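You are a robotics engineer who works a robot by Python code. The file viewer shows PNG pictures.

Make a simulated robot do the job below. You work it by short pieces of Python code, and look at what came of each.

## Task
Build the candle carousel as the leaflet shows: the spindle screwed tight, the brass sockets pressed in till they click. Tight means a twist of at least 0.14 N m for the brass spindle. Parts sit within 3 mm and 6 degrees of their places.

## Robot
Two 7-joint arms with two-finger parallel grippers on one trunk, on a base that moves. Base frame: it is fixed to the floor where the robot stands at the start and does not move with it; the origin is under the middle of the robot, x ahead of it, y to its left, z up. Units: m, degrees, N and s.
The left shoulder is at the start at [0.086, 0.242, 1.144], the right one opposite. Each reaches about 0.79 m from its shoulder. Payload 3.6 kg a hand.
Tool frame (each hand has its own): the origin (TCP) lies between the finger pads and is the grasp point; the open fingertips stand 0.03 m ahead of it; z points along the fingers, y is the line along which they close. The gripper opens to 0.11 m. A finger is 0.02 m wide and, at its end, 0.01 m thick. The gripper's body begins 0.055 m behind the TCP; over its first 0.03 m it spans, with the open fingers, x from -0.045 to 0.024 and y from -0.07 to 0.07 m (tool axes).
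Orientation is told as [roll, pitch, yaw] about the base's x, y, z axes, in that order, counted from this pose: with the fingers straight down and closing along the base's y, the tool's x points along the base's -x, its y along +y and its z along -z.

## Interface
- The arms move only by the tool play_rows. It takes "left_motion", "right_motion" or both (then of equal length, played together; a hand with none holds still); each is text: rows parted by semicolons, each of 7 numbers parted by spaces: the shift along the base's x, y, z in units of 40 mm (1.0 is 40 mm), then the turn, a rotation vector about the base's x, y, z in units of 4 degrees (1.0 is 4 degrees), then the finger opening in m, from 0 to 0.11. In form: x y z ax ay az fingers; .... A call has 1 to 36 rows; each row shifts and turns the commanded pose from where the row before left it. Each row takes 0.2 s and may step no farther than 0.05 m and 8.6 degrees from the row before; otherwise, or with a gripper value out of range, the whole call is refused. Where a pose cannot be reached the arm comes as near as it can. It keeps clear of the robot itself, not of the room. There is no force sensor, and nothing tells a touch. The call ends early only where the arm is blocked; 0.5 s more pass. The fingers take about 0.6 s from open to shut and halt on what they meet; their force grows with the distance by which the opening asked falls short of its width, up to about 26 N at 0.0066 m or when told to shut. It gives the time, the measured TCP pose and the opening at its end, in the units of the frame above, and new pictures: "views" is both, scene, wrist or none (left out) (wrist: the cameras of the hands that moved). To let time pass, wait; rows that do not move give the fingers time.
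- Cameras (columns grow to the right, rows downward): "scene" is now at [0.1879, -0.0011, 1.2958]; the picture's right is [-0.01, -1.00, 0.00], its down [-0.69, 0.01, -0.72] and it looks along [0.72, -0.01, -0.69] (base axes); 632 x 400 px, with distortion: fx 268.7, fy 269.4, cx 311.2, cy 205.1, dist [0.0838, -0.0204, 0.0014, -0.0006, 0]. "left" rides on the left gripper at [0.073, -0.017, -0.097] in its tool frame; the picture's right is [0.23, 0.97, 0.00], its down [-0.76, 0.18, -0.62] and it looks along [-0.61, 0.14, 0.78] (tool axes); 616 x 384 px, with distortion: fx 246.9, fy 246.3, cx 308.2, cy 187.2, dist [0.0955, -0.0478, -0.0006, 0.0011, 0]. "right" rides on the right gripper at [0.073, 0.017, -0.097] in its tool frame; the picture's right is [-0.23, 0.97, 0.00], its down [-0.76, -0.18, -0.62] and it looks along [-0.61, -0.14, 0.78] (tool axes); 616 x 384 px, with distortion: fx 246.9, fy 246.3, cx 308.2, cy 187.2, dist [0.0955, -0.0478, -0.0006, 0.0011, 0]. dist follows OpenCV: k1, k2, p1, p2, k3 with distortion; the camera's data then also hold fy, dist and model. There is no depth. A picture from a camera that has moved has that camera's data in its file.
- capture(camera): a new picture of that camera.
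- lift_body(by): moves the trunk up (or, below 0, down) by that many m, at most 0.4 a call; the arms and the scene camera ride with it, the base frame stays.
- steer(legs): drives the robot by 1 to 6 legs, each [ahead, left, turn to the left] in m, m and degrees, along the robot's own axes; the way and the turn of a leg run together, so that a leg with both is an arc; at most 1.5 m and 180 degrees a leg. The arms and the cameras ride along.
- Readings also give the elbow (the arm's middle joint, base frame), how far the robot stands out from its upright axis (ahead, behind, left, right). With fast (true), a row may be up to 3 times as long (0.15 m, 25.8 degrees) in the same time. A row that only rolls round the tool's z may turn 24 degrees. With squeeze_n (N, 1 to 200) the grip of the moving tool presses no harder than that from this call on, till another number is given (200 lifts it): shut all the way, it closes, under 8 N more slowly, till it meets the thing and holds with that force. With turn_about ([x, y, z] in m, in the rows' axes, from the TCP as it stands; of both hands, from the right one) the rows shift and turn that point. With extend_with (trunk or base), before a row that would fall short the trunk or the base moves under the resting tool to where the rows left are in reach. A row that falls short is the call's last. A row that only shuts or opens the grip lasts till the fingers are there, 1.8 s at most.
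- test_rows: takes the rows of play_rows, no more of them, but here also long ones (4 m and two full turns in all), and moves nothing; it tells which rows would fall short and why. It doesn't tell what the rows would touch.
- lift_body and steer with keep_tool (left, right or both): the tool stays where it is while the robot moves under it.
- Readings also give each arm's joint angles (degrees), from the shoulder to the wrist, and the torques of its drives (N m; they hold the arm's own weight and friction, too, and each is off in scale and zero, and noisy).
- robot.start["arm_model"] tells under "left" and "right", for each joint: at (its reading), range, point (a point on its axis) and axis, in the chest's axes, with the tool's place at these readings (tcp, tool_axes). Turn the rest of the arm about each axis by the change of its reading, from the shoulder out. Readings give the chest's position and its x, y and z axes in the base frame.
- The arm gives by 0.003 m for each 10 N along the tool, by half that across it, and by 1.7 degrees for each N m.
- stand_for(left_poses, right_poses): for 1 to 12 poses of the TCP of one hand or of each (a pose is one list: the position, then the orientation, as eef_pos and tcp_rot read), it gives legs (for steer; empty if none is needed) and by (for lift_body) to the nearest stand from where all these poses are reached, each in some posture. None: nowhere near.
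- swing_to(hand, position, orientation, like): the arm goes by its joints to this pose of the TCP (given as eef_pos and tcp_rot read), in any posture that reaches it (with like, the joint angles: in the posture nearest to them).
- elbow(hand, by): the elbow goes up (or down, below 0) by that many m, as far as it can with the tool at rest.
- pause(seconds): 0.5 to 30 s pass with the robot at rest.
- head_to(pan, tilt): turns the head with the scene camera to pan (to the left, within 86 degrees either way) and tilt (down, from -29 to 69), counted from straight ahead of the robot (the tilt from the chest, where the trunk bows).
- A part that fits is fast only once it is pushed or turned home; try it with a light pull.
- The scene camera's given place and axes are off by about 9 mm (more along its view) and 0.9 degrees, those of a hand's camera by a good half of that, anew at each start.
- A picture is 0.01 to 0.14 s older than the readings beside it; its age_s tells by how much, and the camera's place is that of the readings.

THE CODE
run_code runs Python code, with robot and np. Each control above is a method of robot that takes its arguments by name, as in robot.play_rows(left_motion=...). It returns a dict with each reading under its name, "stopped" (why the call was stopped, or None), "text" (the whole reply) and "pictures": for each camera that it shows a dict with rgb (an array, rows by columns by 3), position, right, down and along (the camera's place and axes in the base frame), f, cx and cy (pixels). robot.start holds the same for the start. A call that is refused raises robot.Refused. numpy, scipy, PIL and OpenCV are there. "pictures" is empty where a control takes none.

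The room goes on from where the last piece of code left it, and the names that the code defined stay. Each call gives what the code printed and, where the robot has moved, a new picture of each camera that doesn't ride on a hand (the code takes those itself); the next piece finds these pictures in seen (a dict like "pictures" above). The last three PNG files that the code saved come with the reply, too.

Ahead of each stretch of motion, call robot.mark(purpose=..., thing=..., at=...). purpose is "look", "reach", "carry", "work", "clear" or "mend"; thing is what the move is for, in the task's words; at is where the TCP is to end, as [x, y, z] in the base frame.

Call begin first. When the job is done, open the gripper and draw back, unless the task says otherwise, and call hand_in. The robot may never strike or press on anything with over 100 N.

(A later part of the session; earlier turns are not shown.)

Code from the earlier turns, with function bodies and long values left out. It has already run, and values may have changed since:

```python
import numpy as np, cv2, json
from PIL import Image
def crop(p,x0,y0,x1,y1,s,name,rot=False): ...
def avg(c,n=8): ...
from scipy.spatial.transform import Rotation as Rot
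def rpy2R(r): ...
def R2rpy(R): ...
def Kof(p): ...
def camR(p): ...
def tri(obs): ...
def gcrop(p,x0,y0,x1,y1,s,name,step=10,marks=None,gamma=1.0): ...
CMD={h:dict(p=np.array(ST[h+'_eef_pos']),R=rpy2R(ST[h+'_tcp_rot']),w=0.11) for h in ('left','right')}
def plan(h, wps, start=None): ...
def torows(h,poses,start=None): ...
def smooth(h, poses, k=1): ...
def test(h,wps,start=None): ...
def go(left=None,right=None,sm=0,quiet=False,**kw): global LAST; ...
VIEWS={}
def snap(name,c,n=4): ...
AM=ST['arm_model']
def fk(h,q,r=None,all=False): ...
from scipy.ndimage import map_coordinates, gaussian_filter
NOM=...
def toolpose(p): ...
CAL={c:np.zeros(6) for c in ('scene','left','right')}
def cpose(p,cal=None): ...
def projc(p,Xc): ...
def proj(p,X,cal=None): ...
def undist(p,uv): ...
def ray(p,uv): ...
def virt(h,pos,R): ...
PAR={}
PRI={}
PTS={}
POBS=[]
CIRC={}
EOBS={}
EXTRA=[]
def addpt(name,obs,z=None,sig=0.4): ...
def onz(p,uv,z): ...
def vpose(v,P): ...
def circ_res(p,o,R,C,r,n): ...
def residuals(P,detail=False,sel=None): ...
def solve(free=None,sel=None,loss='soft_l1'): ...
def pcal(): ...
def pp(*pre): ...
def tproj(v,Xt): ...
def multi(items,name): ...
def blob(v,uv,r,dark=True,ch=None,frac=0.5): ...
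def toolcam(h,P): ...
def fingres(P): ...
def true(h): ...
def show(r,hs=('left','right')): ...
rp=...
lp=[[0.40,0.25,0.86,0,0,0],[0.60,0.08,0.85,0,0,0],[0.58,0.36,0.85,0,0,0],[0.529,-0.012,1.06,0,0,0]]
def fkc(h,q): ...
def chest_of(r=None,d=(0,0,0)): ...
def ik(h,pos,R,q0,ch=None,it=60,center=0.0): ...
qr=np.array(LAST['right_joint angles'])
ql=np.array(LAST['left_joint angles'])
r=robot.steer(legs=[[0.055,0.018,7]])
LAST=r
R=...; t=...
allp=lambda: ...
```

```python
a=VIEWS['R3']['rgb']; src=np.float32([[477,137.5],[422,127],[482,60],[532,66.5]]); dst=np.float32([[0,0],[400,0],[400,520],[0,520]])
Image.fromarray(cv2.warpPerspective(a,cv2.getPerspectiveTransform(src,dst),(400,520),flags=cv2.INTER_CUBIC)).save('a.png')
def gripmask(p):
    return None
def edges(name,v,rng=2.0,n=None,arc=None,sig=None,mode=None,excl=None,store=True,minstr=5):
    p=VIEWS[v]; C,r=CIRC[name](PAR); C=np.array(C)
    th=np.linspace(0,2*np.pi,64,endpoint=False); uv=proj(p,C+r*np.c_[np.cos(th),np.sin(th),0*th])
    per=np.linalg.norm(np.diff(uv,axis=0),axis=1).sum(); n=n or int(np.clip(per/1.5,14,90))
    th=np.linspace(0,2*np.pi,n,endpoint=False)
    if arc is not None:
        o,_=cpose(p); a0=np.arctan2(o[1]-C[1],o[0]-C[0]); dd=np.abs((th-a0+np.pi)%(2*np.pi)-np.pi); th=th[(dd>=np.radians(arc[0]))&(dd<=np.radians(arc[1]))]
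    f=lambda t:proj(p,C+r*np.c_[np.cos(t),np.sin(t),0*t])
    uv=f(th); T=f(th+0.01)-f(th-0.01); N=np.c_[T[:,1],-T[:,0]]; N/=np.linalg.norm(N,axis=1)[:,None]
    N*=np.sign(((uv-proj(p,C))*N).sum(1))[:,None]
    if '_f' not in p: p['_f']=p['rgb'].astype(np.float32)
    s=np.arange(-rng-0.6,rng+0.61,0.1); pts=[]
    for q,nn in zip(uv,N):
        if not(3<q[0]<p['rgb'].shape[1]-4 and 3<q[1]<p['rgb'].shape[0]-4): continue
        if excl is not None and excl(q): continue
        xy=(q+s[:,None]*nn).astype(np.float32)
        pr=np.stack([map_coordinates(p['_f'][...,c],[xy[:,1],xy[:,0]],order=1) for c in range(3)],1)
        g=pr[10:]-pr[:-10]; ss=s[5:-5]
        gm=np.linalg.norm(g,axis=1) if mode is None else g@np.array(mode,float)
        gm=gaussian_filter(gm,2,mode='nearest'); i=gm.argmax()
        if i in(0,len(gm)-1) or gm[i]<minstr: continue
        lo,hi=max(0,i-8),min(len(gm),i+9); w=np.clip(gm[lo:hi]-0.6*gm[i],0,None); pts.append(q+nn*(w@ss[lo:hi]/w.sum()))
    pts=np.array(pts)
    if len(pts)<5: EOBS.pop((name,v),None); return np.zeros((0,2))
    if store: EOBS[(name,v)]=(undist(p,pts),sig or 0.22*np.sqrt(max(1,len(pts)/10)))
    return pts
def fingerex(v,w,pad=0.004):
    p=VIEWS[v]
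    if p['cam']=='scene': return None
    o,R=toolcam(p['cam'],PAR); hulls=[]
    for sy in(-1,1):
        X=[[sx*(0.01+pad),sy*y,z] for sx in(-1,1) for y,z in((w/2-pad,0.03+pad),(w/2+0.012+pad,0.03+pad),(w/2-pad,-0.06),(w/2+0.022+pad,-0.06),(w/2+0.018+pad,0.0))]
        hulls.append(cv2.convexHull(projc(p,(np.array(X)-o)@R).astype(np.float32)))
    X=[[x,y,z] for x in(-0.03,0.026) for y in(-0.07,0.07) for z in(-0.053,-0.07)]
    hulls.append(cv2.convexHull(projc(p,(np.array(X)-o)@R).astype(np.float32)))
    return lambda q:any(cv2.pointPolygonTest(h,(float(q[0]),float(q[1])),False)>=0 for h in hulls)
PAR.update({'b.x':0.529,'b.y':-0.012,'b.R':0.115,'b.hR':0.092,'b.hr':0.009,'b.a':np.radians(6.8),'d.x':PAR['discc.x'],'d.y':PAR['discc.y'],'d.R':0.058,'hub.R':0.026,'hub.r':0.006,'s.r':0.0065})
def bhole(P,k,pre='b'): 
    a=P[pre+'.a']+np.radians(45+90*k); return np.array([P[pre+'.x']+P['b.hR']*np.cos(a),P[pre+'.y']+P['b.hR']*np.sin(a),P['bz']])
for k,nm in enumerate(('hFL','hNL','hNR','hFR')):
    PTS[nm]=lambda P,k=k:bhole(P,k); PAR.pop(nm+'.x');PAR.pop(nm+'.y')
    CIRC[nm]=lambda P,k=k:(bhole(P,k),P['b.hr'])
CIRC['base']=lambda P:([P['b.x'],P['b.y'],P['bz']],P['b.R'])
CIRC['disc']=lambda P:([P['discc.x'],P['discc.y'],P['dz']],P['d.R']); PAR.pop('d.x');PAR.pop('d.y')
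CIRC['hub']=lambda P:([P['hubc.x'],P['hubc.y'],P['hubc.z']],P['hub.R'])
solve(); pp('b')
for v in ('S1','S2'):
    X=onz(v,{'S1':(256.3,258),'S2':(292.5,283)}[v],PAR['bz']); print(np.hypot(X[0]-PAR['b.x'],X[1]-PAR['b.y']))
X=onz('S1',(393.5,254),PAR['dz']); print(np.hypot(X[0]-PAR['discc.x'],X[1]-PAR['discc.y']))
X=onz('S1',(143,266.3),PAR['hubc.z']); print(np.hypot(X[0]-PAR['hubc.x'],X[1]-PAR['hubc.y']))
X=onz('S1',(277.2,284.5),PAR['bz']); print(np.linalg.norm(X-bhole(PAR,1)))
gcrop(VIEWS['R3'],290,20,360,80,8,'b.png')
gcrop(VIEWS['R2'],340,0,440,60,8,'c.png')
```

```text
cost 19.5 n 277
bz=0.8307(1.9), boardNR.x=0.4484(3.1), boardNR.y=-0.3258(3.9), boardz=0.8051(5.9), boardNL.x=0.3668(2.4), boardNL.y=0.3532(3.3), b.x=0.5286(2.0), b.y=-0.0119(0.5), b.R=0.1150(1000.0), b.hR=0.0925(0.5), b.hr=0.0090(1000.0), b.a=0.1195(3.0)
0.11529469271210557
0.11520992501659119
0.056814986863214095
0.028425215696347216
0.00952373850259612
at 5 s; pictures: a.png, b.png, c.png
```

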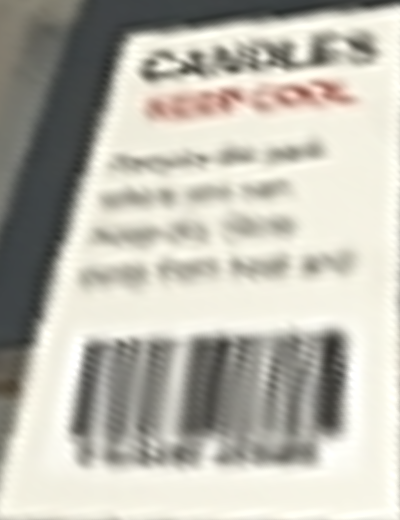

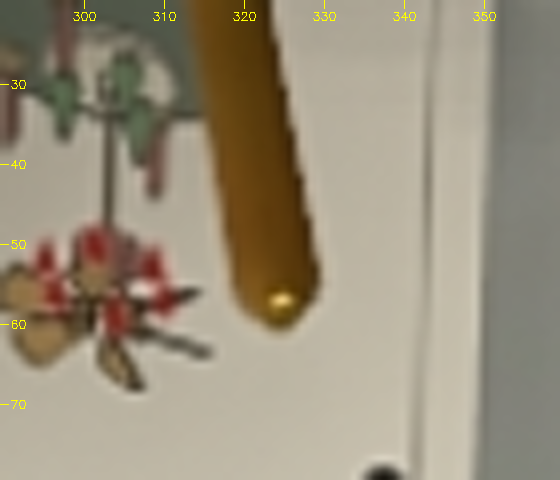

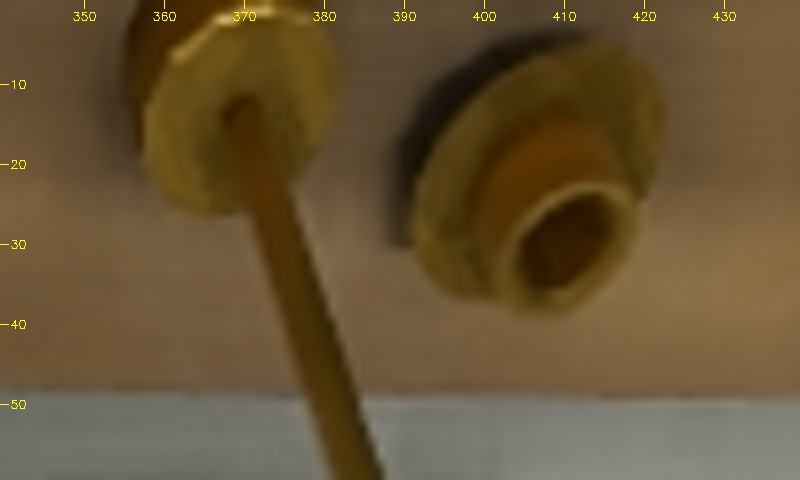

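```python
PAR['hub.R']=0.0284; PAR['d.R']=0.0568; PAR['b.hr']=0.0093
LOBS={}; LINE={}
def rodline(v,A,B,rad,n=20,mode=(1,0,-1.6),excl=None,slack=4):
    # centre points and widths of a rod between 3D points A and B
    p=VIEWS[v] if isinstance(v,str) else v
    if '_f' not in p: p['_f']=p['rgb'].astype(np.float32)
    o,R=cpose(p); out=[];ws=[]
    for t in np.linspace(0,1,n):
        X=np.array(A)+(np.array(B)-np.array(A))*t; q=proj(p,X)[0]; T=proj(p,X+(np.array(B)-np.array(A))*0.01)[0]-q; N=np.array([T[1],-T[0]])/np.linalg.norm(T)
        if not(8<q[0]<p['rgb'].shape[1]-8 and 5<q[1]<p['rgb'].shape[0]-5) or (excl and excl(q)): continue
        hw=rad*p['f']/((X-o)@R[:,2]); s=np.arange(-hw-slack,hw+slack,0.1); xy=q+s[:,None]*N
        pr=np.stack([map_coordinates(p['_f'][...,c],[xy[:,1],xy[:,0]],order=1) for c in range(3)],1)
        f=pr@np.array(mode,float); g=gaussian_filter(f[10:]-f[:-10],2); ss=s[5:-5]; i,j=g.argmax(),g.argmin()
        if not(i<j and g[i]>8 and g[j]<-8): continue
        def c(i,sg):
            lo,hi=max(0,i-8),min(len(g),i+9); w=np.clip(sg*g[lo:hi]-0.6*sg*g[i],0,None); return w@ss[lo:hi]/w.sum()
        a,b=c(i,1),c(j,-1); out.append(q+N*(a+b)/2); ws.append((b-a)/hw*rad)
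    return np.array(out),np.array(ws)
def lineres(P):
    out=[np.zeros(0)]
    for (name,v),(n,sig) in LOBS.items():
        o,R=vpose(v,P); A,D=LINE[name](P); l=np.cross((np.array(A)-o)@R,np.array(D)@R); l/=np.linalg.norm(l[:2]); out.append(n@l*VIEWS[v]['f']/sig)
    return np.concatenate(out)
EXTRA.append(lineres)
LINE['sp']=lambda P:([P['sptip.x'],P['sptip.y'],0.9],[0,0,1.])
POBS.append(('sptip','R3',np.array([324.6,60.5]),0.8)); POBS.append(('sptip','S2',np.array([381.7,156.3]),0.6))
POBS.append(('sC','R2',np.array([410.2,29.7]),0.4))
solve()
for v,w in (('R1',.11),('R2',.08),('R3',.08),('L2',.11),('R0',.11),('S1',0),('S2',0)):
    pts,ws=rodline(v,[PAR['sptip.x'],PAR['sptip.y'],0.85],[PAR['sptip.x'],PAR['sptip.y'],1.003],0.003,n=30,mode=(0,-0.3,-1),excl=fingerex(v,w),slack=3)
    print(v,len(pts),(ws*1000).round(1))
    if len(pts):
        ok=np.abs(ws-np.median(ws))<0.0012; pts=pts[ok]; LOBS[('sp',v)]=(undist(VIEWS[v],pts),0.3*np.sqrt(max(1,len(pts)/3)))
W={'S1':0,'S2':0,'L0':.11,'L2':.11,'R0':.11}
for it in range(2):
    M={}
    for v,w in W.items():
        ex=fingerex(v,w); M[v]=[]
        M[v].append(edges('base',v,arc=(100,180),excl=ex,mode=(1,-0.9,0),minstr=6))
        for nm in ('hFL','hNL','hNR','hFR'): M[v].append(edges(nm,v,rng=1.5,excl=ex,mode=(0.33,0.33,0.33),minstr=5))
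        M[v].append(edges('disc',v,excl=ex,arc=(95,180),mode=(-.3,-.3,-.5)))
        M[v].append(edges('hub',v,excl=ex,arc=(95,180),mode=(-.5,1,0)))
    solve()
pcal(); pp('b','d','hub','sp','f.','s')
print({k:v for k,v in residuals(PAR,True).items() if isinstance(v,tuple)}); print(lineres(PAR).round(1))
```

```text
cost 21.6 n 283
R1 16 [8.1 8.  8.3 8.2 8.4 8.4 8.3 8.3 8.3 8.3 8.  8.3 8.3 8.3 8.6 8.3]
R2 22 [6.5 6.3 6.4 6.3 6.2 6.2 6.3 6.3 6.4 6.2 6.5 6.6 6.7 6.5 6.5 6.5 6.6 6.3 6.6 6.5 6.4 6.7]
R3 8 [6.1 6.  5.4 5.9 7.5 5.9 5.9 6.1]
L2 5 [6.6 6.2 6.8 6.6 6.4]
R0 9 [5.7 5.5 6.1 5.7 6.1 5.5 5.8 5.  5.8]
S1 30 [5.1 5.  5.  4.4 4.2 5.3 5.2 5.1 5.  4.9 4.8 4.9 5.7 5.7 5.7 5.7 5.3 5.  5.6 6.1 6.2 6.1 6.  6.3 5.6 5.8 5.6 5.6 5.7 5.9]
S2 30 [6.4 5.8 6.6 6.1 5.6 5.  4.8 5.7 5.7 5.3 6.2 5.9 6.2 5.9 5.6 6.2 5.4 6.4 4.7 5.8 5.2 5.8 5.9 5.7 5.7 5.5 5.1 5.6 5.4 5.4]
cost 194.2 n 1143
cost 206.3 n 1118
scene [2.3 5.3 2.4] [ 0.54  0.06 -0.84] sd [0.6 0.9 0.5] [0.08 0.06 0.04]
left [-2.6  4.1 -8.3] [ 0.29 -0.33  0.38] sd [0.2 0.7 0.5] [0.06 0.04 0.04]
right [-3.3  5.7 -3.8] [-0.28  0.18  0.32] sd [0.2 0.7 0.4] [0.07 0.05 0.04]
scene.0=0.0023(0.6), scene.1=0.0053(0.9), scene.2=0.0024(0.5), scene.3=0.0094(1.3), scene.4=0.0010(1.1), scene.5=-0.0146(0.7), bz=0.8346(0.6), hubc.x=0.4668(0.6), hubc.y=0.3121(0.3), hubc.z=0.8360(0.8), discc.x=0.5165(0.9), discc.y=-0.2386(0.5), discc.z=0.8443(1.4), dh1.x=0.4989(0.9), dh1.y=-0.2031(0.7), dz=0.8254(1.0), dh2.x=0.5549(1.0), dh2.y=-0.2412(0.7), dh3.x=0.4937(1.0), dh3.y=-0.2704(0.8), sA.x=0.4009(0.7), sA.y=0.2485(0.6), sz=0.8460(0.9), sB.x=0.4476(0.7), sB.y=0.1595(0.5), sC.x=0.6755(0.8), sC.y=0.0057(0.6), sD.x=0.6330(1.2), sD.y=-0.2272(0.8), hub8.x=0.8586(8.2), hub8.y=-0.3084(2.6), hub8.z=0.9267(3.2), d2.x=0.8603(3.9), d2.y=-0.1020(1.1), d2.z=0.9822(1.4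), d5.x=0.8041(3.3), d5.y=-0.0069(1.8), d5.z=0.9088(1.9), sptip.x=0.6727(0.6), sptip.y=-0.0450(0.3), sptip.z=1.0159(0.7), boardNR.x=0.4447(2.5), boardNR.y=-0.3238(3.5), boardz=0.8111(5.4), boardNL.x=0.3653(1.9), boardNL.y=0.3516(3.1), f.x=0.0097(0.1), f.z=0.0243(1.3), f.y=0.0557(0.5), f.x0=-0.0001(0.2), scr.x=0.0230(0.5), scr.z=-0.0695(0.7), scr.y1=0.0251(0.3), scr.y2=0.0457(0.6), b.x=0.5263(0.7), b.y=-0.0123(0.2), b.R=0.1156(0.1), b.hR=0.0921(0.1), b.hr=0.0087(0.0), b.a=0.1163(1.0), d.R=0.0564(0.2), hub.R=0.0275(0.2), hub.r=0.0060(1000.0), s.r=0.0065(1000.0)
{('hNL', 'S1'): (18, 0.1, 0.18), ('hNL', 'L0'): (11, -0.03, 0.21), ('hNL', 'R0'): (25, 0.35, 0.2), ('hNR', 'S1'): (17, 0.05, 0.14), ('hNR', 'L0'): (25, -0.24, 0.24), ('hNR', 'R0'): (22, 0.4, 0.2), ('hFR', 'S1'): (14, -0.11, 0.19), ('hFR', 'R0'): (17, 0.01, 0.17), ('hFL', 'S1'): (14, -0.17, 0.16), ('base', 'S1'): (40, -0.01, 0.27), ('disc', 'S1'): (43, 0.0, 0.11), ('hub', 'S1'): (30, 0.02, 0.12), ('base', 'S2'): (40, -0.02, 0.17), ('hFL', 'S2'): (15, -0.14, 0.14), ('hNL', 'S2'): (20, 0.21, 0.2), ('hNR', 'S2'): (21, 0.14, 0.14), ('hFR', 'S2'): (15, -0.12, 0.14), ('disc', 'S2'): (43, 0.02, 0.1), ('hub', 'S2'): (31, 0.02, 0.14), ('base', 'L0'): (17, -0.06, 0.17), ('disc', 'L0'): (10, -0.04, 0.11), ('hub', 'L0'): (29, -0.0, 0.11), ('base', 'L2'): (25, 0.12, 0.19), ('hNL', 'L2'): (28, 0.02, 0.22), ('hNR', 'L2'): (27, -0.23, 0.28), ('hFR', 'L2'): (23, -0.48, 0.23), ('hub', 'L2'): (31, -0.04, 0.23), ('base', 'R0'): (23, 0.05, 0.16), ('disc', 'R0'): (31, 0.02, 0.14), ('hub', 'R0'): (12, -0.01, 0.11)}
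[ 0.5  0.3  0.6  0.1  0.5  0.4  0.3  0.6  0.4  0.3  0.2  0.2  0.2  0.   0.   0.3 -1.1 -1.3 -1.3 -1.3 -1.3 -1.3 -1.3 -1.3 -1.4 -1.2 -1.4 -1.4 -1.3 -1.3 -1.2
 -1.5 -1.4 -1.1 -1.4 -1.3 -1.3 -1.3  0.7  0.6 -0.4  0.6  0.9  0.8  0.5 -0.3 -0.2 -0.7 -0.2 -0.2 -0.1  0.2  0.2  0.5  0.2  0.1  0.1  0.3  0.2  0.   0.   0.
  0.1  0.1  0.2  0.1  0.  -0.  -0.1 -0.1  0.   0.1  0.1  0.  -0.   0.   0.1  0.2  0.2  0.1 -0.1 -0.1 -0.   0.1  0.2  0.1 -0.  -0.1 -0.1 -0.1  0.  -0.1 -0.
  0.1  0.  -0.  -0.1 -0.  -0.  -0.2  0.  -0.1  0.  -0.2 -0.2 -0.2  0.   0.   0.   0.  -0.1 -0.  -0.2 -0.1 -0.2 -0.1  0.  -0.1]
at 5 s; pictures: none, as the robot has not moved
```

```python
def go(left=None,right=None,sm=0,quiet=False,force=False,**kw):
    global LAST
    PL={}
    for h,w in (('left',left),('right',right)):
        if w is not None:
            PL[h]=plan(h,w)
            if sm: smooth(h,PL[h],sm)
    n=max(len(v) for v in PL.values())
    for h in PL: PL[h]+= [PL[h][-1]]*(n-len(PL[h]))
    for i in range(0,n,36):
        args={h+'_motion':torows(h,PL[h][i:i+36]) for h in PL}
        if not force:
            tr=robot.test_rows(**args)['text']
            if 'every row is in reach' not in tr or 'fall short' in tr: raise RuntimeError('not played: '+tr)
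        r=robot.play_rows(**args,**kw); LAST=r
        if r['stopped'] or 'out of reach' in r['text']:
            print('STOPPED',r['text'])
            for h in PL:
                t,R=true(h); CMD[h]=dict(p=t,R=R,w=PL[h][min(n-1,i+35)]['w'])
            raise RuntimeError('stopped')
        for h in PL: q=PL[h][min(n-1,i+35)]; CMD[h]=dict(p=q['p'].copy(),R=q['R'].copy(),w=q['w'])
    if not quiet: show(r,list(PL))
    return r
test('right',[dict(p=[0.673,-0.045,1.058],R=[0,0,-5],w=0.04),dict(p=[0.673,-0.045,0.985])])
test('right',[dict(p=[0.673,-0.045,1.058],R=[0,0,-10],w=0.04),dict(p=[0.673,-0.045,0.985]),dict(p=[0.673,-0.045,1.04]),dict(p=[0.526,-0.012,1.03],R=[0,0,30]),dict(p=[0.526,-0.012,1.0])])
```

```text
9 rows: every row is in reach
19 rows: every row is in reach
at 5 s; pictures: scene
```

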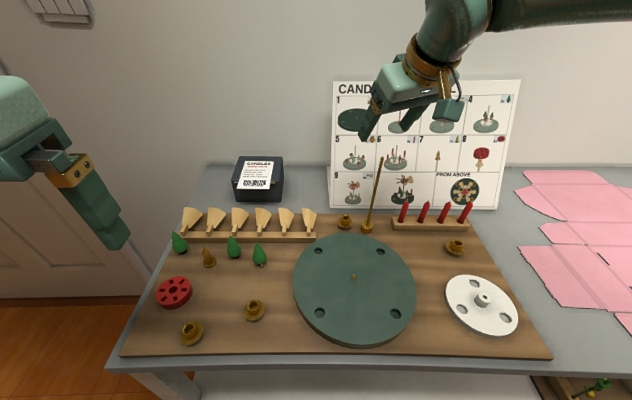

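```python
robot.mark(purpose='reach',thing='brass spindle',at=[0.673,-0.045,0.985])
r=go(right=[dict(p=[0.673,-0.045,1.055],R=[0,0,-8],w=0.04)])
p=snap('R4','right',6); snap('S3','scene',4)
gcrop(p,100,0,520,240,3,'a.png',20,marks=proj(p,np.r_[allp(),[[PAR['sptip.x'],PAR['sptip.y'],z] for z in np.arange(0.82,1.01,0.02)]]))
```

```text
t 7.2 stopped None chest [0.1208, 0.029, 1.1469]
  right [ 0.673  -0.0451  1.0555] [ 0.09  0.22 -7.95] w 0.0397 err mm [ 0.   -0.13  0.5 ] deg [0.12 0.2  0.05] | reading-cam [-0.2  1.2 -0.1] 
     q [129.3, 13.7, -126.1, 63.1, -80.9, 96.2, -157.4] tau [19.47, 1.1, 4.62, -3.07, -0.08, -0.09, 0.0] ["right joints allow a turn about the tool's z of: [330.0, -10.0]"]
at 7 s; pictures: scene, a.png
```

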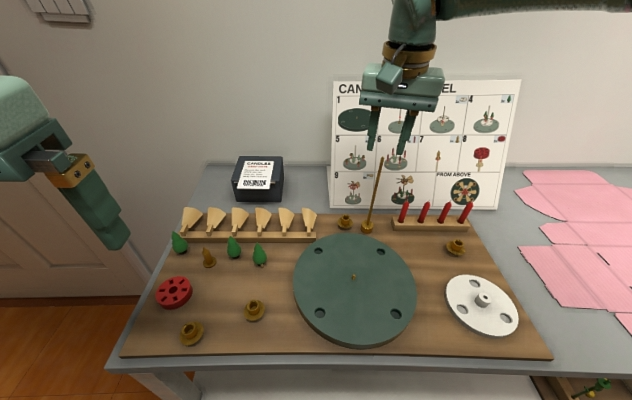

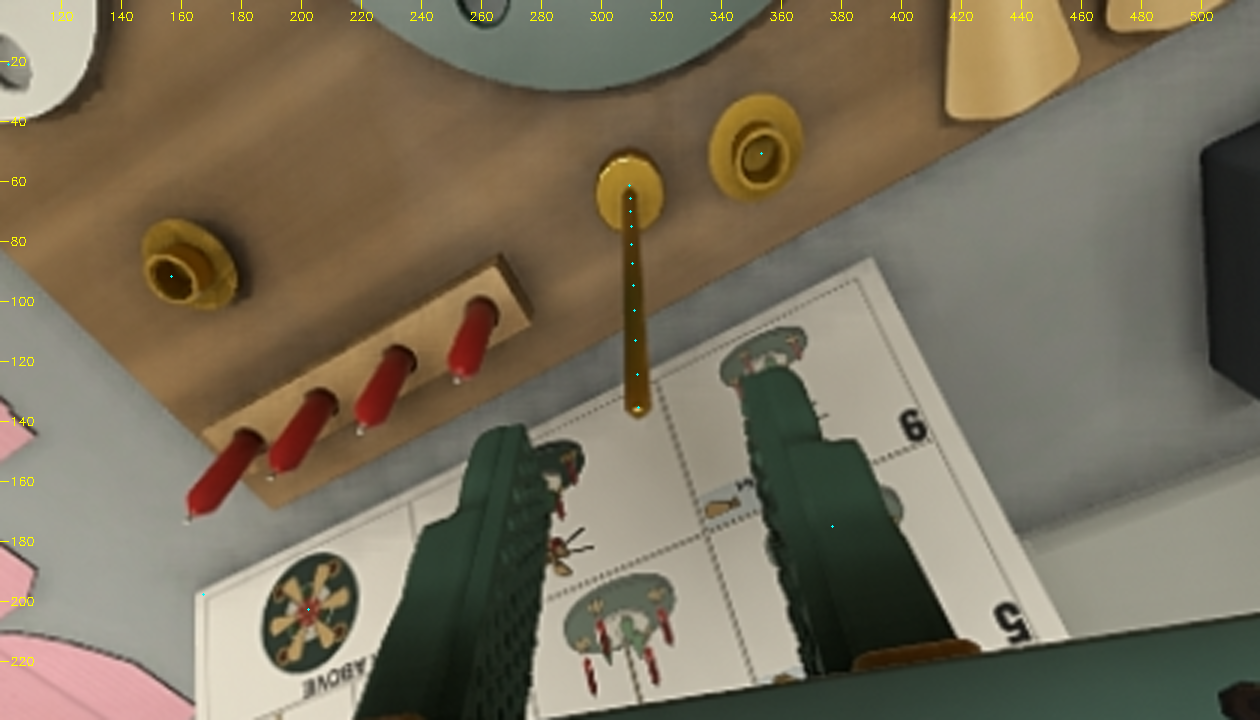

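```python
p=VIEWS['R4']
multi([('R4',290,40,375,85,8,dict(marks=proj(p,allp()))),('R4',300,120,330,150,8,dict(marks=proj(p,allp()))),('R4',140,65,190,110,8,dict(marks=proj(p,allp())))],'a.png')
multi([('R4',150,80,290,180,7,dict(marks=proj(p,allp()))),('R4',80,0,140,50,8,dict())],'b.png')
```

```text
at 7 s; pictures: a.png, b.png
```

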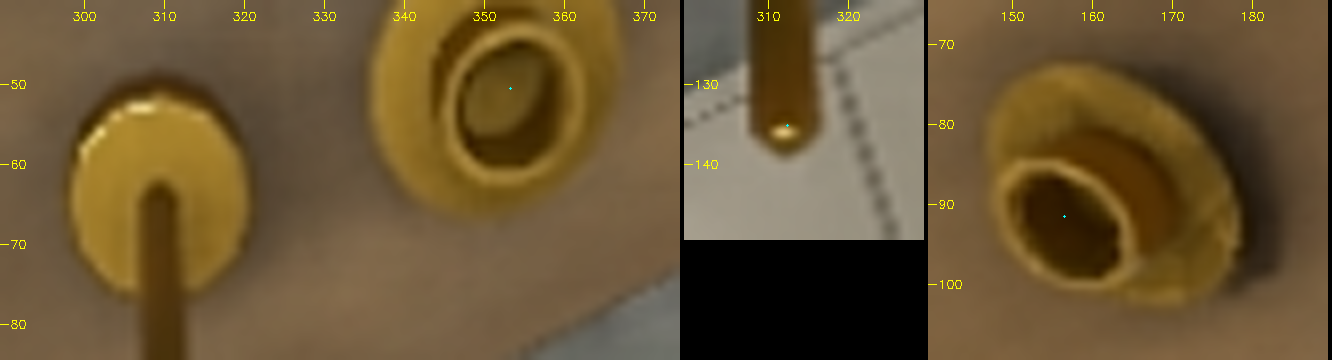

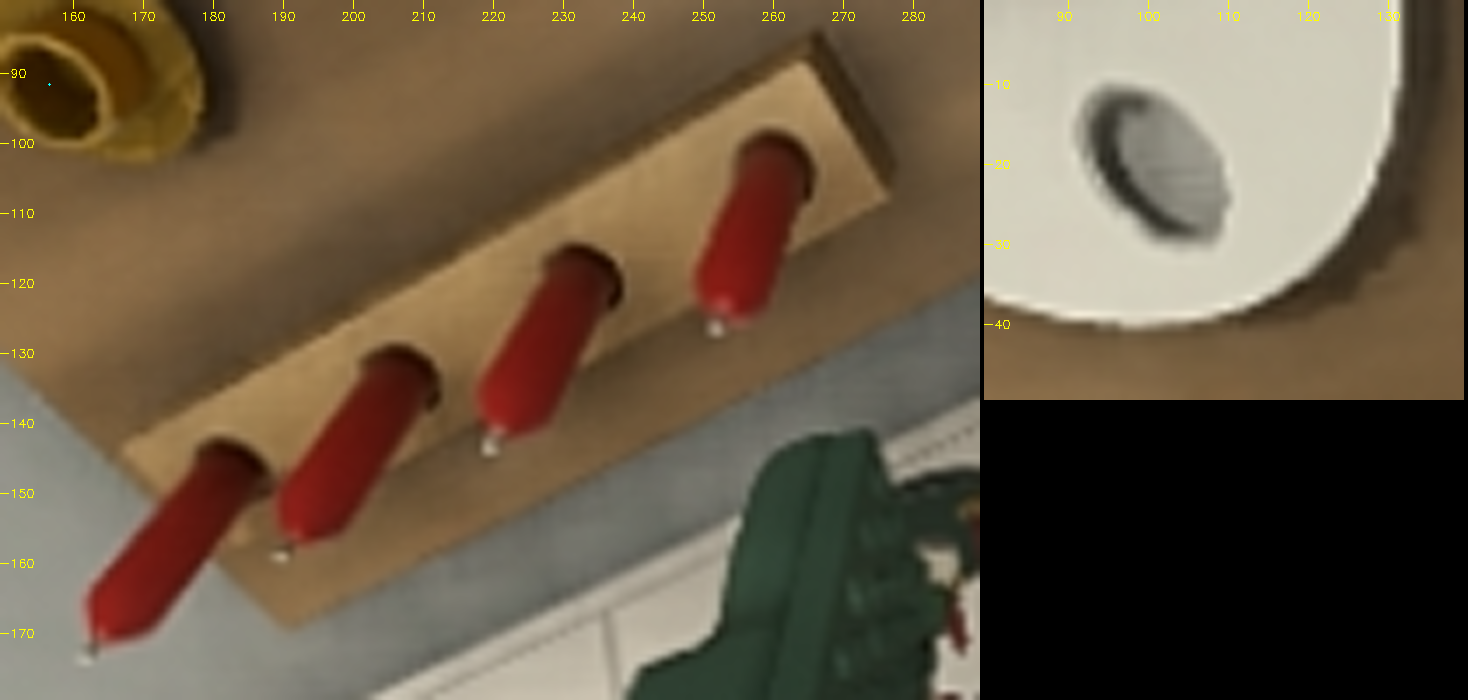

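```python
def freeview(v,s=0.001,a=0.15):
    for i in range(6): PAR.setdefault(f'{v}.v{i}',0.); PRI[f'{v}.v{i}']=(0,s if i<3 else np.radians(a))
def cpose(p,cal=None):
    for k,q in VIEWS.items():
        if q is p: return vpose(k,PAR)
    d=CAL[p['cam']]; R=camR(p); return np.array(p['position'])+R@d[:3],R@Rot.from_rotvec(d[3:]).as_matrix()
def pviews(vs):
    for v in vs: print(v,np.round([PAR[f'{v}.v{i}']*1000 for i in range(3)],1),np.round([np.degrees(PAR[f'{v}.v{i}']) for i in range(3,6)],2))
def ob(name,v,uv,sig=0.4): POBS.append((name,v,np.array(uv,float),sig))
ob('sptip','R4',(312.1,138.3),0.8); ob('sC','R4',(353.7,52.6)); ob('sD','R4',(156.7,92.5)); ob('dh2','R4',(100.5,20),0.6)
addpt('colc',[('R4',(309.4,64.0)),('R2',(369.3,13.5)),('L2',(81.3,162.3)),('S2',(366.7,224.6))],None,0.5)
PTS['colc']=lambda P:np.array([P['sptip.x'],P['sptip.y'],P['colc.z']]); PAR.pop('colc.x'); PAR.pop('colc.y')
ob('sA','S2',(188.6,328.5),0.5); ob('sB','S2',(252.3,304.6),0.5); ob('sC','S2',(345.3,217.2),0.5); ob('sD','S2',(457.7,242.2),0.5)
ob('sB','L2',(210.3,84.5),0.5); ob('sC','L2',(109.0,176.5),0.5)
pts,ws=rodline('R4',[PAR['sptip.x'],PAR['sptip.y'],0.89],[PAR['sptip.x'],PAR['sptip.y'],1.003],0.003,n=20,mode=(0,-0.3,-1),slack=3); print((ws*1000).round(1))
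LOBS[('sp','R4')]=(undist(VIEWS['R4'],pts),0.3*np.sqrt(len(pts)/3))
edges('base','R4',rng=3,arc=(0,180),mode=(0.3,-0.9,-0.8),excl=fingerex('R4',0.04))
edges('disc','R4',rng=3,mode=(-.3,-.3,-.5))
solve(); pcal(); pp('sptip','colc','bz','b.','f.')
for v in ('L0','L2','R0','R1','R2','R3','R4','S2'): freeview(v)
solve(); pcal(); pp('sptip','colc','bz','b.','f.'); pviews(('L0','L2','R0','R1','R2','R3','R4','S2'))
print({k:v for k,v in residuals(PAR,True).items() if k[1] in('R2','R3','R4','R1')})
```

```text
[6.  5.8 5.5 5.4 5.4 5.6 5.7 5.7 5.5 5.5 5.4 5.2 5.4 5.5 5.5 5.5 5.4 5.5 5.8 5.6]
cost 236.7 n 1220
scene [1.8 5.8 2.4] [ 0.52  0.09 -0.83] sd [0.6 0.9 0.4] [0.07 0.06 0.03]
left [-2.6  3.7 -8.2] [ 0.34 -0.37  0.38] sd [0.2 0.6 0.4] [0.04 0.03 0.03]
right [-3.3  5.3 -3.5] [-0.2   0.21  0.34] sd [0.1 0.6 0.3] [0.05 0.03 0.03]
bz=0.8355(0.5), sptip.x=0.6723(0.2), sptip.y=-0.0451(0.1), sptip.z=1.0157(0.7), f.x=0.0097(0.1), f.z=0.0254(1.1), f.y=0.0560(0.4), f.x0=-0.0001(0.2), b.x=0.5248(0.4), b.y=-0.0121(0.2), b.R=0.1151(0.1), b.hR=0.0918(0.1), b.hr=0.0087(0.0), b.a=0.1158(0.8), colc.z=0.8323(0.9)
cost 185.9 n 1316
scene [2.7 8.6 5.8] [ 0.55 -0.03 -0.97] sd [1.  1.3 1.4] [0.09 0.09 0.07]
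left [-3.1  1.3 -4.4] [ 0.33 -0.09  0.27] sd [0.3 1.  1.3] [0.11 0.11 0.08]
right [-3.4  2.8  0.1] [-0.29  0.23  0.15] sd [0.2 1.  1.3] [0.12 0.09 0.07]
bz=0.8300(1.7), sptip.x=0.6746(1.1), sptip.y=-0.0446(0.6), sptip.z=1.0116(1.5), f.x=0.0096(0.1), f.z=0.0285(1.6), f.y=0.0555(0.5), f.x0=0.0000(0.2), b.x=0.5267(1.0), b.y=-0.0121(0.6), b.R=0.1156(0.3), b.hR=0.0921(0.2), b.hr=0.0087(0.0), b.a=0.1196(1.7), colc.z=0.8271(1.9)
L0 [-0.2 -0.3  0.8] [-0.09  0.01 -0.04]
L2 [-0.4 -0.8  1.1] [-0.    0.03  0.  ]
R0 [ 0.4  0.6 -0.1] [-0.01 -0.02 -0.05]
R1 [-0.4  0.5 -0.4] [0.1  0.16 0.05]
R2 [ 0.2 -0.8 -0.2] [-0.04  0.03 -0.09]
R3 [-0.1 -0.2 -0.1] [-0.02  0.   -0.  ]
R4 [ 0.6  1.  -0.8] [-0.01 -0.21 -0.  ]
S2 [ 0.1 -0.  -0. ] [0.02 0.02 0.02]
{('leafBR', 'R1'): array([ 0.01, -0.3 ]), ('leafTR', 'R1'): array([ 0.18, -0.13]), ('above', 'R1'): array([-0.01, -0.15]), ('hub8', 'R1'): array([ 0.03, -0.04]), ('d2', 'R1'): array([-0.01,  0.03]), ('d5', 'R1'): array([ 0.  , -0.04]), ('sptip', 'R1'): array([0.21, 0.08]), ('sptip', 'R3'): array([ 0.33, -0.11]), ('sC', 'R2'): array([-0.09,  0.34]), ('sptip', 'R4'): array([ 0.09, -1.12]), ('sC', 'R4'): array([-0.29, -0.59]), ('sD', 'R4'): array([-0.13, -0.15]), ('dh2', 'R4'): array([ 0.03, -0.24]), ('colc', 'R4'): array([-0.05,  0.09]), ('colc', 'R2'): array([ 0.13, -0.75]), ('base', 'R4'): (18, -0.03, 0.14), ('disc', 'R4'): (35, -0.02, 0.15)}
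at 7 s; pictures: none, as the robot has not moved
```

```python
r=go(right=[dict(p=[0.6742,-0.0448,0.985],w=0.03,v=0.025)])
p=snap('R5','right',6); freeview('R5'); snap('S4','scene',4)
mk=proj(p,np.r_[allp()])
multi([('R5',250,60,390,240,5,dict(marks=mk,gamma=0.7)),('R4',250,100,390,240,5,dict(gamma=0.6))],'a.png')
multi([('R3',215,135,275,195,8,dict(gamma=0.6)),('R3',370,100,430,165,8,dict(gamma=0.6))],'b.png')
gcrop(p,60,0,500,260,3,'c.png',20,marks=mk)
```

```text
t 8.4 stopped None chest [0.1207, 0.0293, 1.1469]
  right [ 0.675  -0.0438  0.9864] [ 0.05  0.19 -7.81] w 0.0298 err mm [0.82 0.98 1.45] deg [0.08 0.18 0.19] | reading-cam [ 0.1 -0.6 -0.6] 
     q [122.4, 14.9, -125.9, 66.1, -82.8, 87.6, -151.3] tau [20.05, 0.96, 5.18, -2.73, -0.04, -0.08, 0.03] ["right joints allow a turn about the tool's z of: [320.0, -20.0]"]
at 8 s; pictures: scene, a.png, b.png, c.png
```

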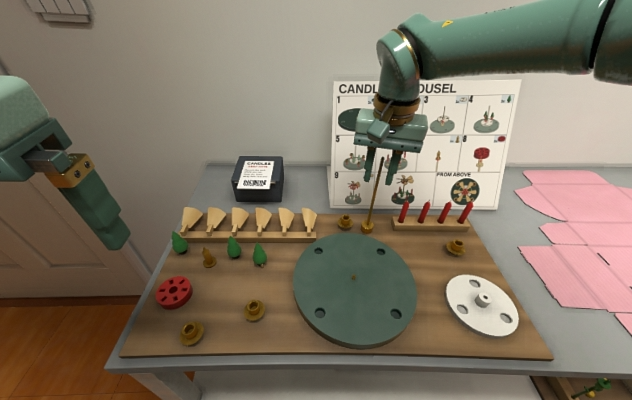

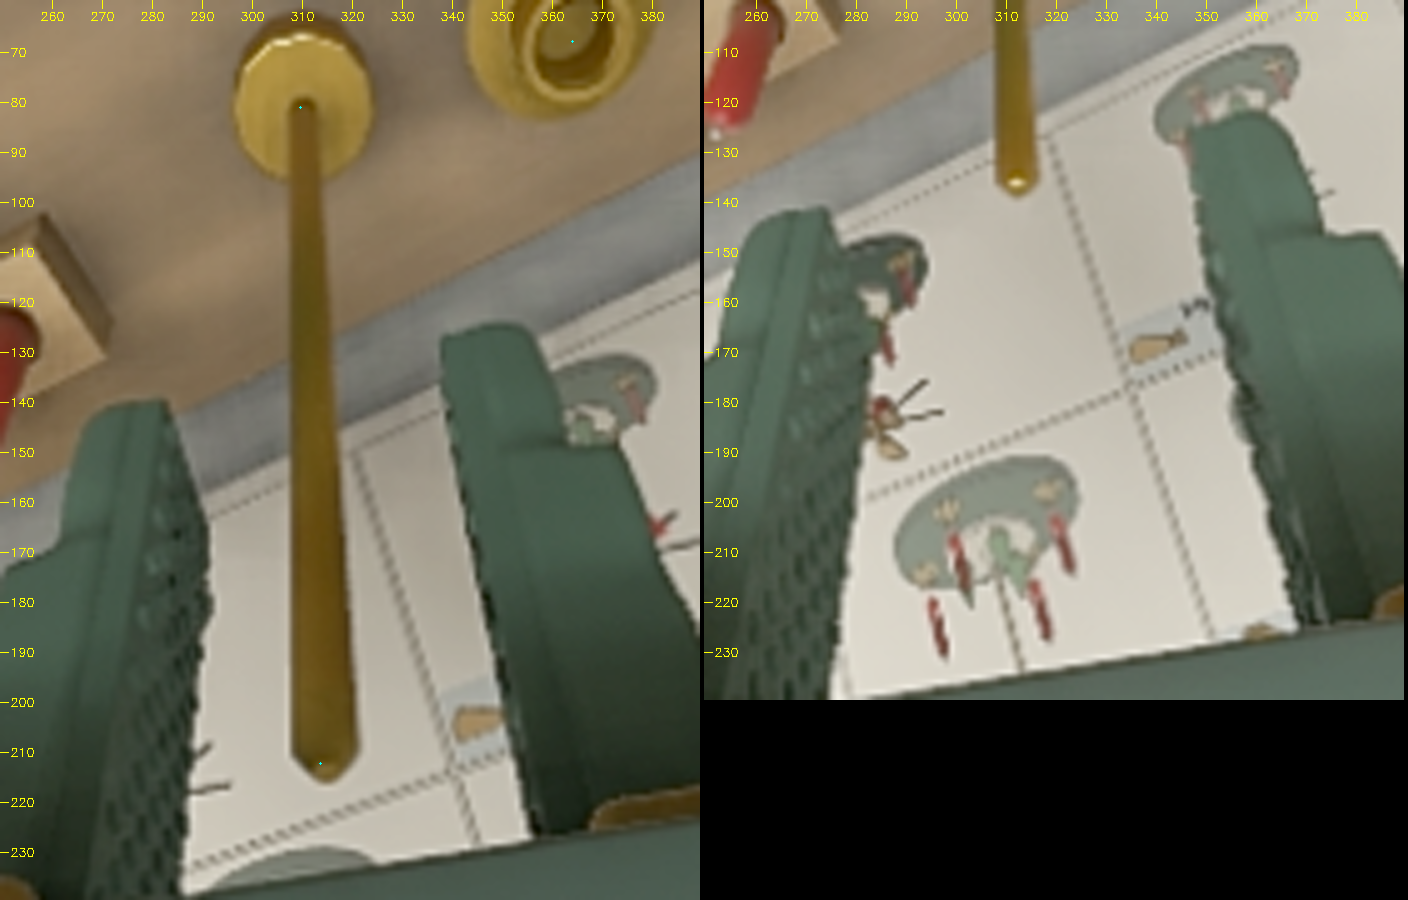

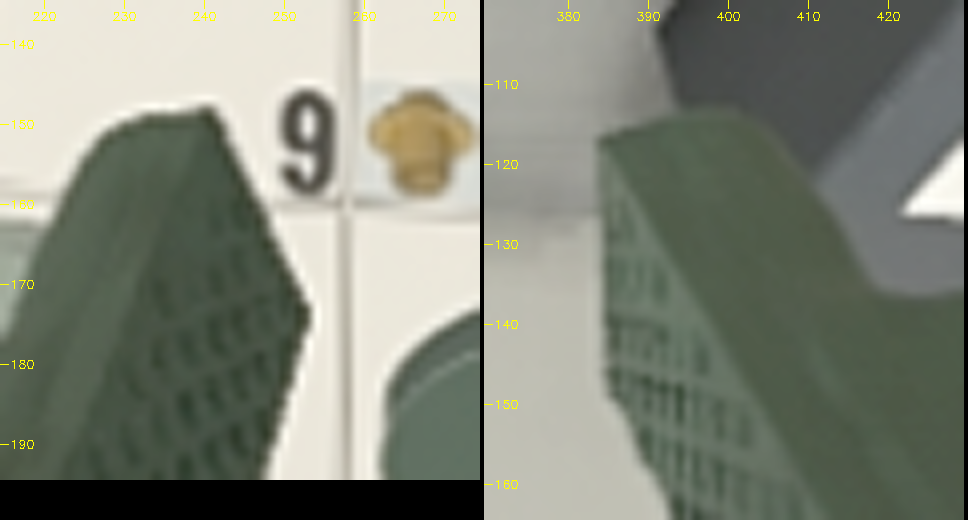

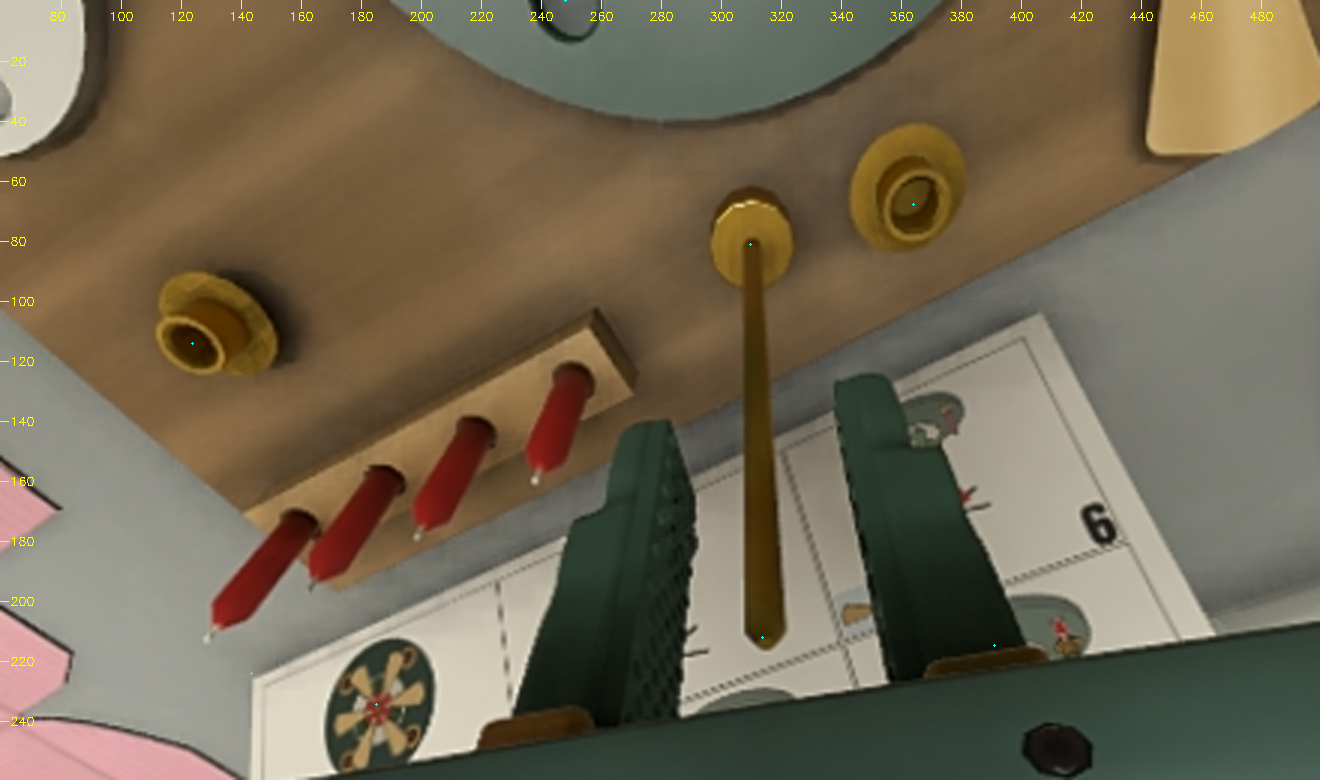

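```python
TIPS=[('right',0.0799,(-1,-1),(253.3,173.3)),('right',0.0799,(1,-1),(241.1,147.5)),('right',0.0799,(1,1),(383.5,116.5)),('right',0.0799,(-1,1),(384.3,148.3)),
      ('right',0.0397,(1,-1),(274.3,141.0)),('right',0.0397,(1,1),(346.0,125.5)),('right',0.0298,(1,-1),(282.6,139.5)),('right',0.0298,(1,1),(337.4,126.8)),('right',0.0298,(-1,-1),(291.7,165.5))]
def tipres(P):
    out=[]
    for h,w,(sx,sy),uv in TIPS:
        o,R=toolcam(h,P); X=np.array([[P['f.x0']+sx*P['f.x'],sy*(w/2+P['f.y']-0.0549),P['f.z']]])
        out.append((projc(VIEWS['R0'],(X-o)@R)[0]-uv)/0.4)
    return np.concatenate(out)
EXTRA.append(tipres)
POBS[:]=[o for o in POBS if not(o[0]=='sptip' and o[1] in('R3','R4','R1'))]
ob('sptip','R1',(528.6,116.5),0.7); ob('sptip','R3',(324.4,59.3),0.7); ob('sptip','R4',(312.1,137.3),0.6); ob('sptip','R5',(314.9,214.0),0.7)
ob('colc','R5',(310.1,81.0)); ob('sC','R5',(365.0,68.3)); ob('sD','R5',(123.7,114.7),0.6); ob('above','R5',(185.3,235.5),0.7); ob('above','R4',(202.5,204),0.7); ob('above','R2',(164.5,92),0.7); ob('above','S2',(464.3,191),0.7)
pts,ws=rodline('R5',[PAR['sptip.x'],PAR['sptip.y'],0.89],[PAR['sptip.x'],PAR['sptip.y'],1.003],0.003,n=20,mode=(0,-0.3,-1),slack=3); print((ws*1000).round(1))
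LOBS[('sp','R5')]=(undist(VIEWS['R5'],pts),0.3*np.sqrt(len(pts)/3))
edges('base','R5',rng=2.5,arc=(0,180),mode=(0.3,-0.9,-0.8))
edges('disc','R5',rng=3,mode=(-.3,-.3,-.5))
solve(); pcal(); pp('sptip','colc','bz','b.','f.'); pviews(('L0','L2','R0','R1','R2','R3','R4','R5','S2')); print(tipres(PAR).round(1))
def hand(v):
    # true tool pose at a view, from the fitted camera pose
    o,R=vpose(v,PAR); t,Rc=toolcam(VIEWS[v]['cam'],PAR); Rt=R@Rc.T; return o-Rt@t,Rt
t,R=hand('R5'); print(t,R2rpy(R)); print('rod in tool',(np.array([PAR['sptip.x'],PAR['sptip.y'],t[2]])-t)@R*1000,(PTS['sptip'](PAR)-t)@R*1000,(PTS['colc'](PAR)-t)@R*1000)
```

```text
[5.7 5.6 5.5 5.5 5.6 5.7 5.7 5.6 5.6 5.6 5.5 5.9 5.7 5.7 5.8 5.8 5.8 5.9 5.8 5.9]
cost 201.5 n 1431
scene [2.8 9.1 5.9] [ 0.58 -0.04 -1.01] sd [1.  1.3 1.2] [0.09 0.09 0.07]
left [-3.2  0.9 -4.2] [ 0.32 -0.06  0.25] sd [0.3 0.8 1. ] [0.11 0.1  0.08]
right [-3.4  2.4  0.2] [-0.31  0.25  0.13] sd [0.2 0.8 1. ] [0.11 0.08 0.06]
bz=0.8301(1.5), sptip.x=0.6743(0.8), sptip.y=-0.0444(0.5), sptip.z=1.0111(1.4), f.x=0.0096(0.1), f.z=0.0293(1.3), f.y=0.0556(0.2), f.x0=0.0000(0.2), b.x=0.5263(0.6), b.y=-0.0120(0.5), b.R=0.1154(0.3), b.hR=0.0920(0.2), b.hr=0.0087(0.0), b.a=0.1203(1.5), colc.z=0.8271(1.7)
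L0 [-0.3 -0.5  1. ] [-0.11  0.02 -0.04]
L2 [-0.5 -0.9  1.4] [-0.02  0.05  0.01]
R0 [ 0.4  0.6 -0. ] [-0.02 -0.01 -0.05]
R1 [-0.6  0.6  0. ] [0.12 0.13 0.07]
R2 [ 0.2 -0.5 -0.2] [-0.03  0.02 -0.09]
R3 [0.1 0.1 0.1] [ 0.   -0.01  0.  ]
R4 [ 0.7  1.  -0.5] [ 0.01 -0.13  0.01]
R5 [ 0.1 -0.4 -1.5] [-0.02 -0.05 -0.09]
S2 [ 0.1 -0.   0. ] [0.01 0.03 0.02]
[ 0.2  1.   0.3  0.3  0.6  0.   1.4 -2.3 -0.  -0.8 -0.2 -1.1 -0.  -1.4 -1.1  0.7 -0.1  1.7]
[ 0.6751 -0.0443  0.985 ] [ 0.0407  0.1328 -7.8938]
rod in tool [ 0.7762 -0.1845  0.0017] [  0.8366  -0.166  -26.0964] [  0.4102  -0.2967 157.9056]
at 8 s; pictures: none, as the robot has not moved
```

```python
CMD['right']['p']=CMD['right']['p']+np.array([0.0008,0.0006,0])
def setpose(p,h,pos,R):
    p['given']=toolpose(p); p['position']=pos+R@NOM[h]['t']; M=R@NOM[h]['R']; p['right'],p['down'],p['along']=M[:,0],M[:,1],M[:,2]; p.pop('_R',None)
def snap(name,c,n=4,cmd=True):
    p=avg(c,n); p['cam']=c; VIEWS[name]=p
    if c!='scene':
        p['w']=LAST[c+'_width']; p['cmd']=(CMD[c]['p'].copy(),CMD[c]['R'].copy())
        if cmd: setpose(p,c,CMD[c]['p'],CMD[c]['R'])
    return p
r=go(right=[dict(p=[0.6743,-0.0444,0.985],w=0.014,n=1),dict(w=0.0,n=1),dict(n=1)])
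p=snap('R6','right',4)
robot.mark(purpose='carry',thing='brass spindle',at=[0.5263,-0.012,1.005])
r=go(right=[dict(dp=[0,0,0.036],n=2),dict(p=[0.66,-0.041,1.028],n=1),dict(p=[0.5263,-0.012,1.022],R=[0,0,32],v=0.025)],sm=1)
p=snap('R7','right',6); snap('S5','scene',6); snap('L3','left',6,cmd=False)
multi([('R6',250,40,390,240,4,dict(gamma=0.7)),('R7',170,0,450,240,4,dict(marks=proj('R7',allp()),gamma=0.7))],'a.png')
multi([('S5',320,240,390,310,10,dict()),('L3',50,60,120,130,10,dict())],'b.png')
```

```text
t 10.0 stopped None chest [0.121, 0.0293, 1.1469]
  right [ 0.6746 -0.0436  0.9864] [-0.02  0.16 -7.84] w 0.0055 err mm [0.33 0.8  1.4 ] deg [0.   0.16 0.16] | reading-cam [ 0.1 -0.6 -0.6] 
     q [122.5, 14.9, -125.9, 66.3, -82.9, 87.6, -151.1] tau [20.59, 0.64, 5.66, -2.65, -0.04, -0.13, 0.02] ["right joints allow a turn about the tool's z of: [320.0, -20.0]"]
t 12.2 stopped None chest [0.1204, 0.0299, 1.1484]
  right [ 0.5275 -0.0138  1.0244] [-0.04  0.11 32.12] w 0.0055 err mm [ 1.24 -1.84  2.37] deg [-0.09  0.07  0.12] | reading-cam [-0.4  2.1 -1. ] 
     q [134.7, 22.0, -119.6, 104.2, -85.1, 82.6, -160.2] tau [15.36, 0.3, 6.32, -2.73, -0.03, 0.07, -0.05] ["right joints allow a turn about the tool's z of: [340.0, -10.0]"]
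at 12 s; pictures: scene, a.png, b.png
```

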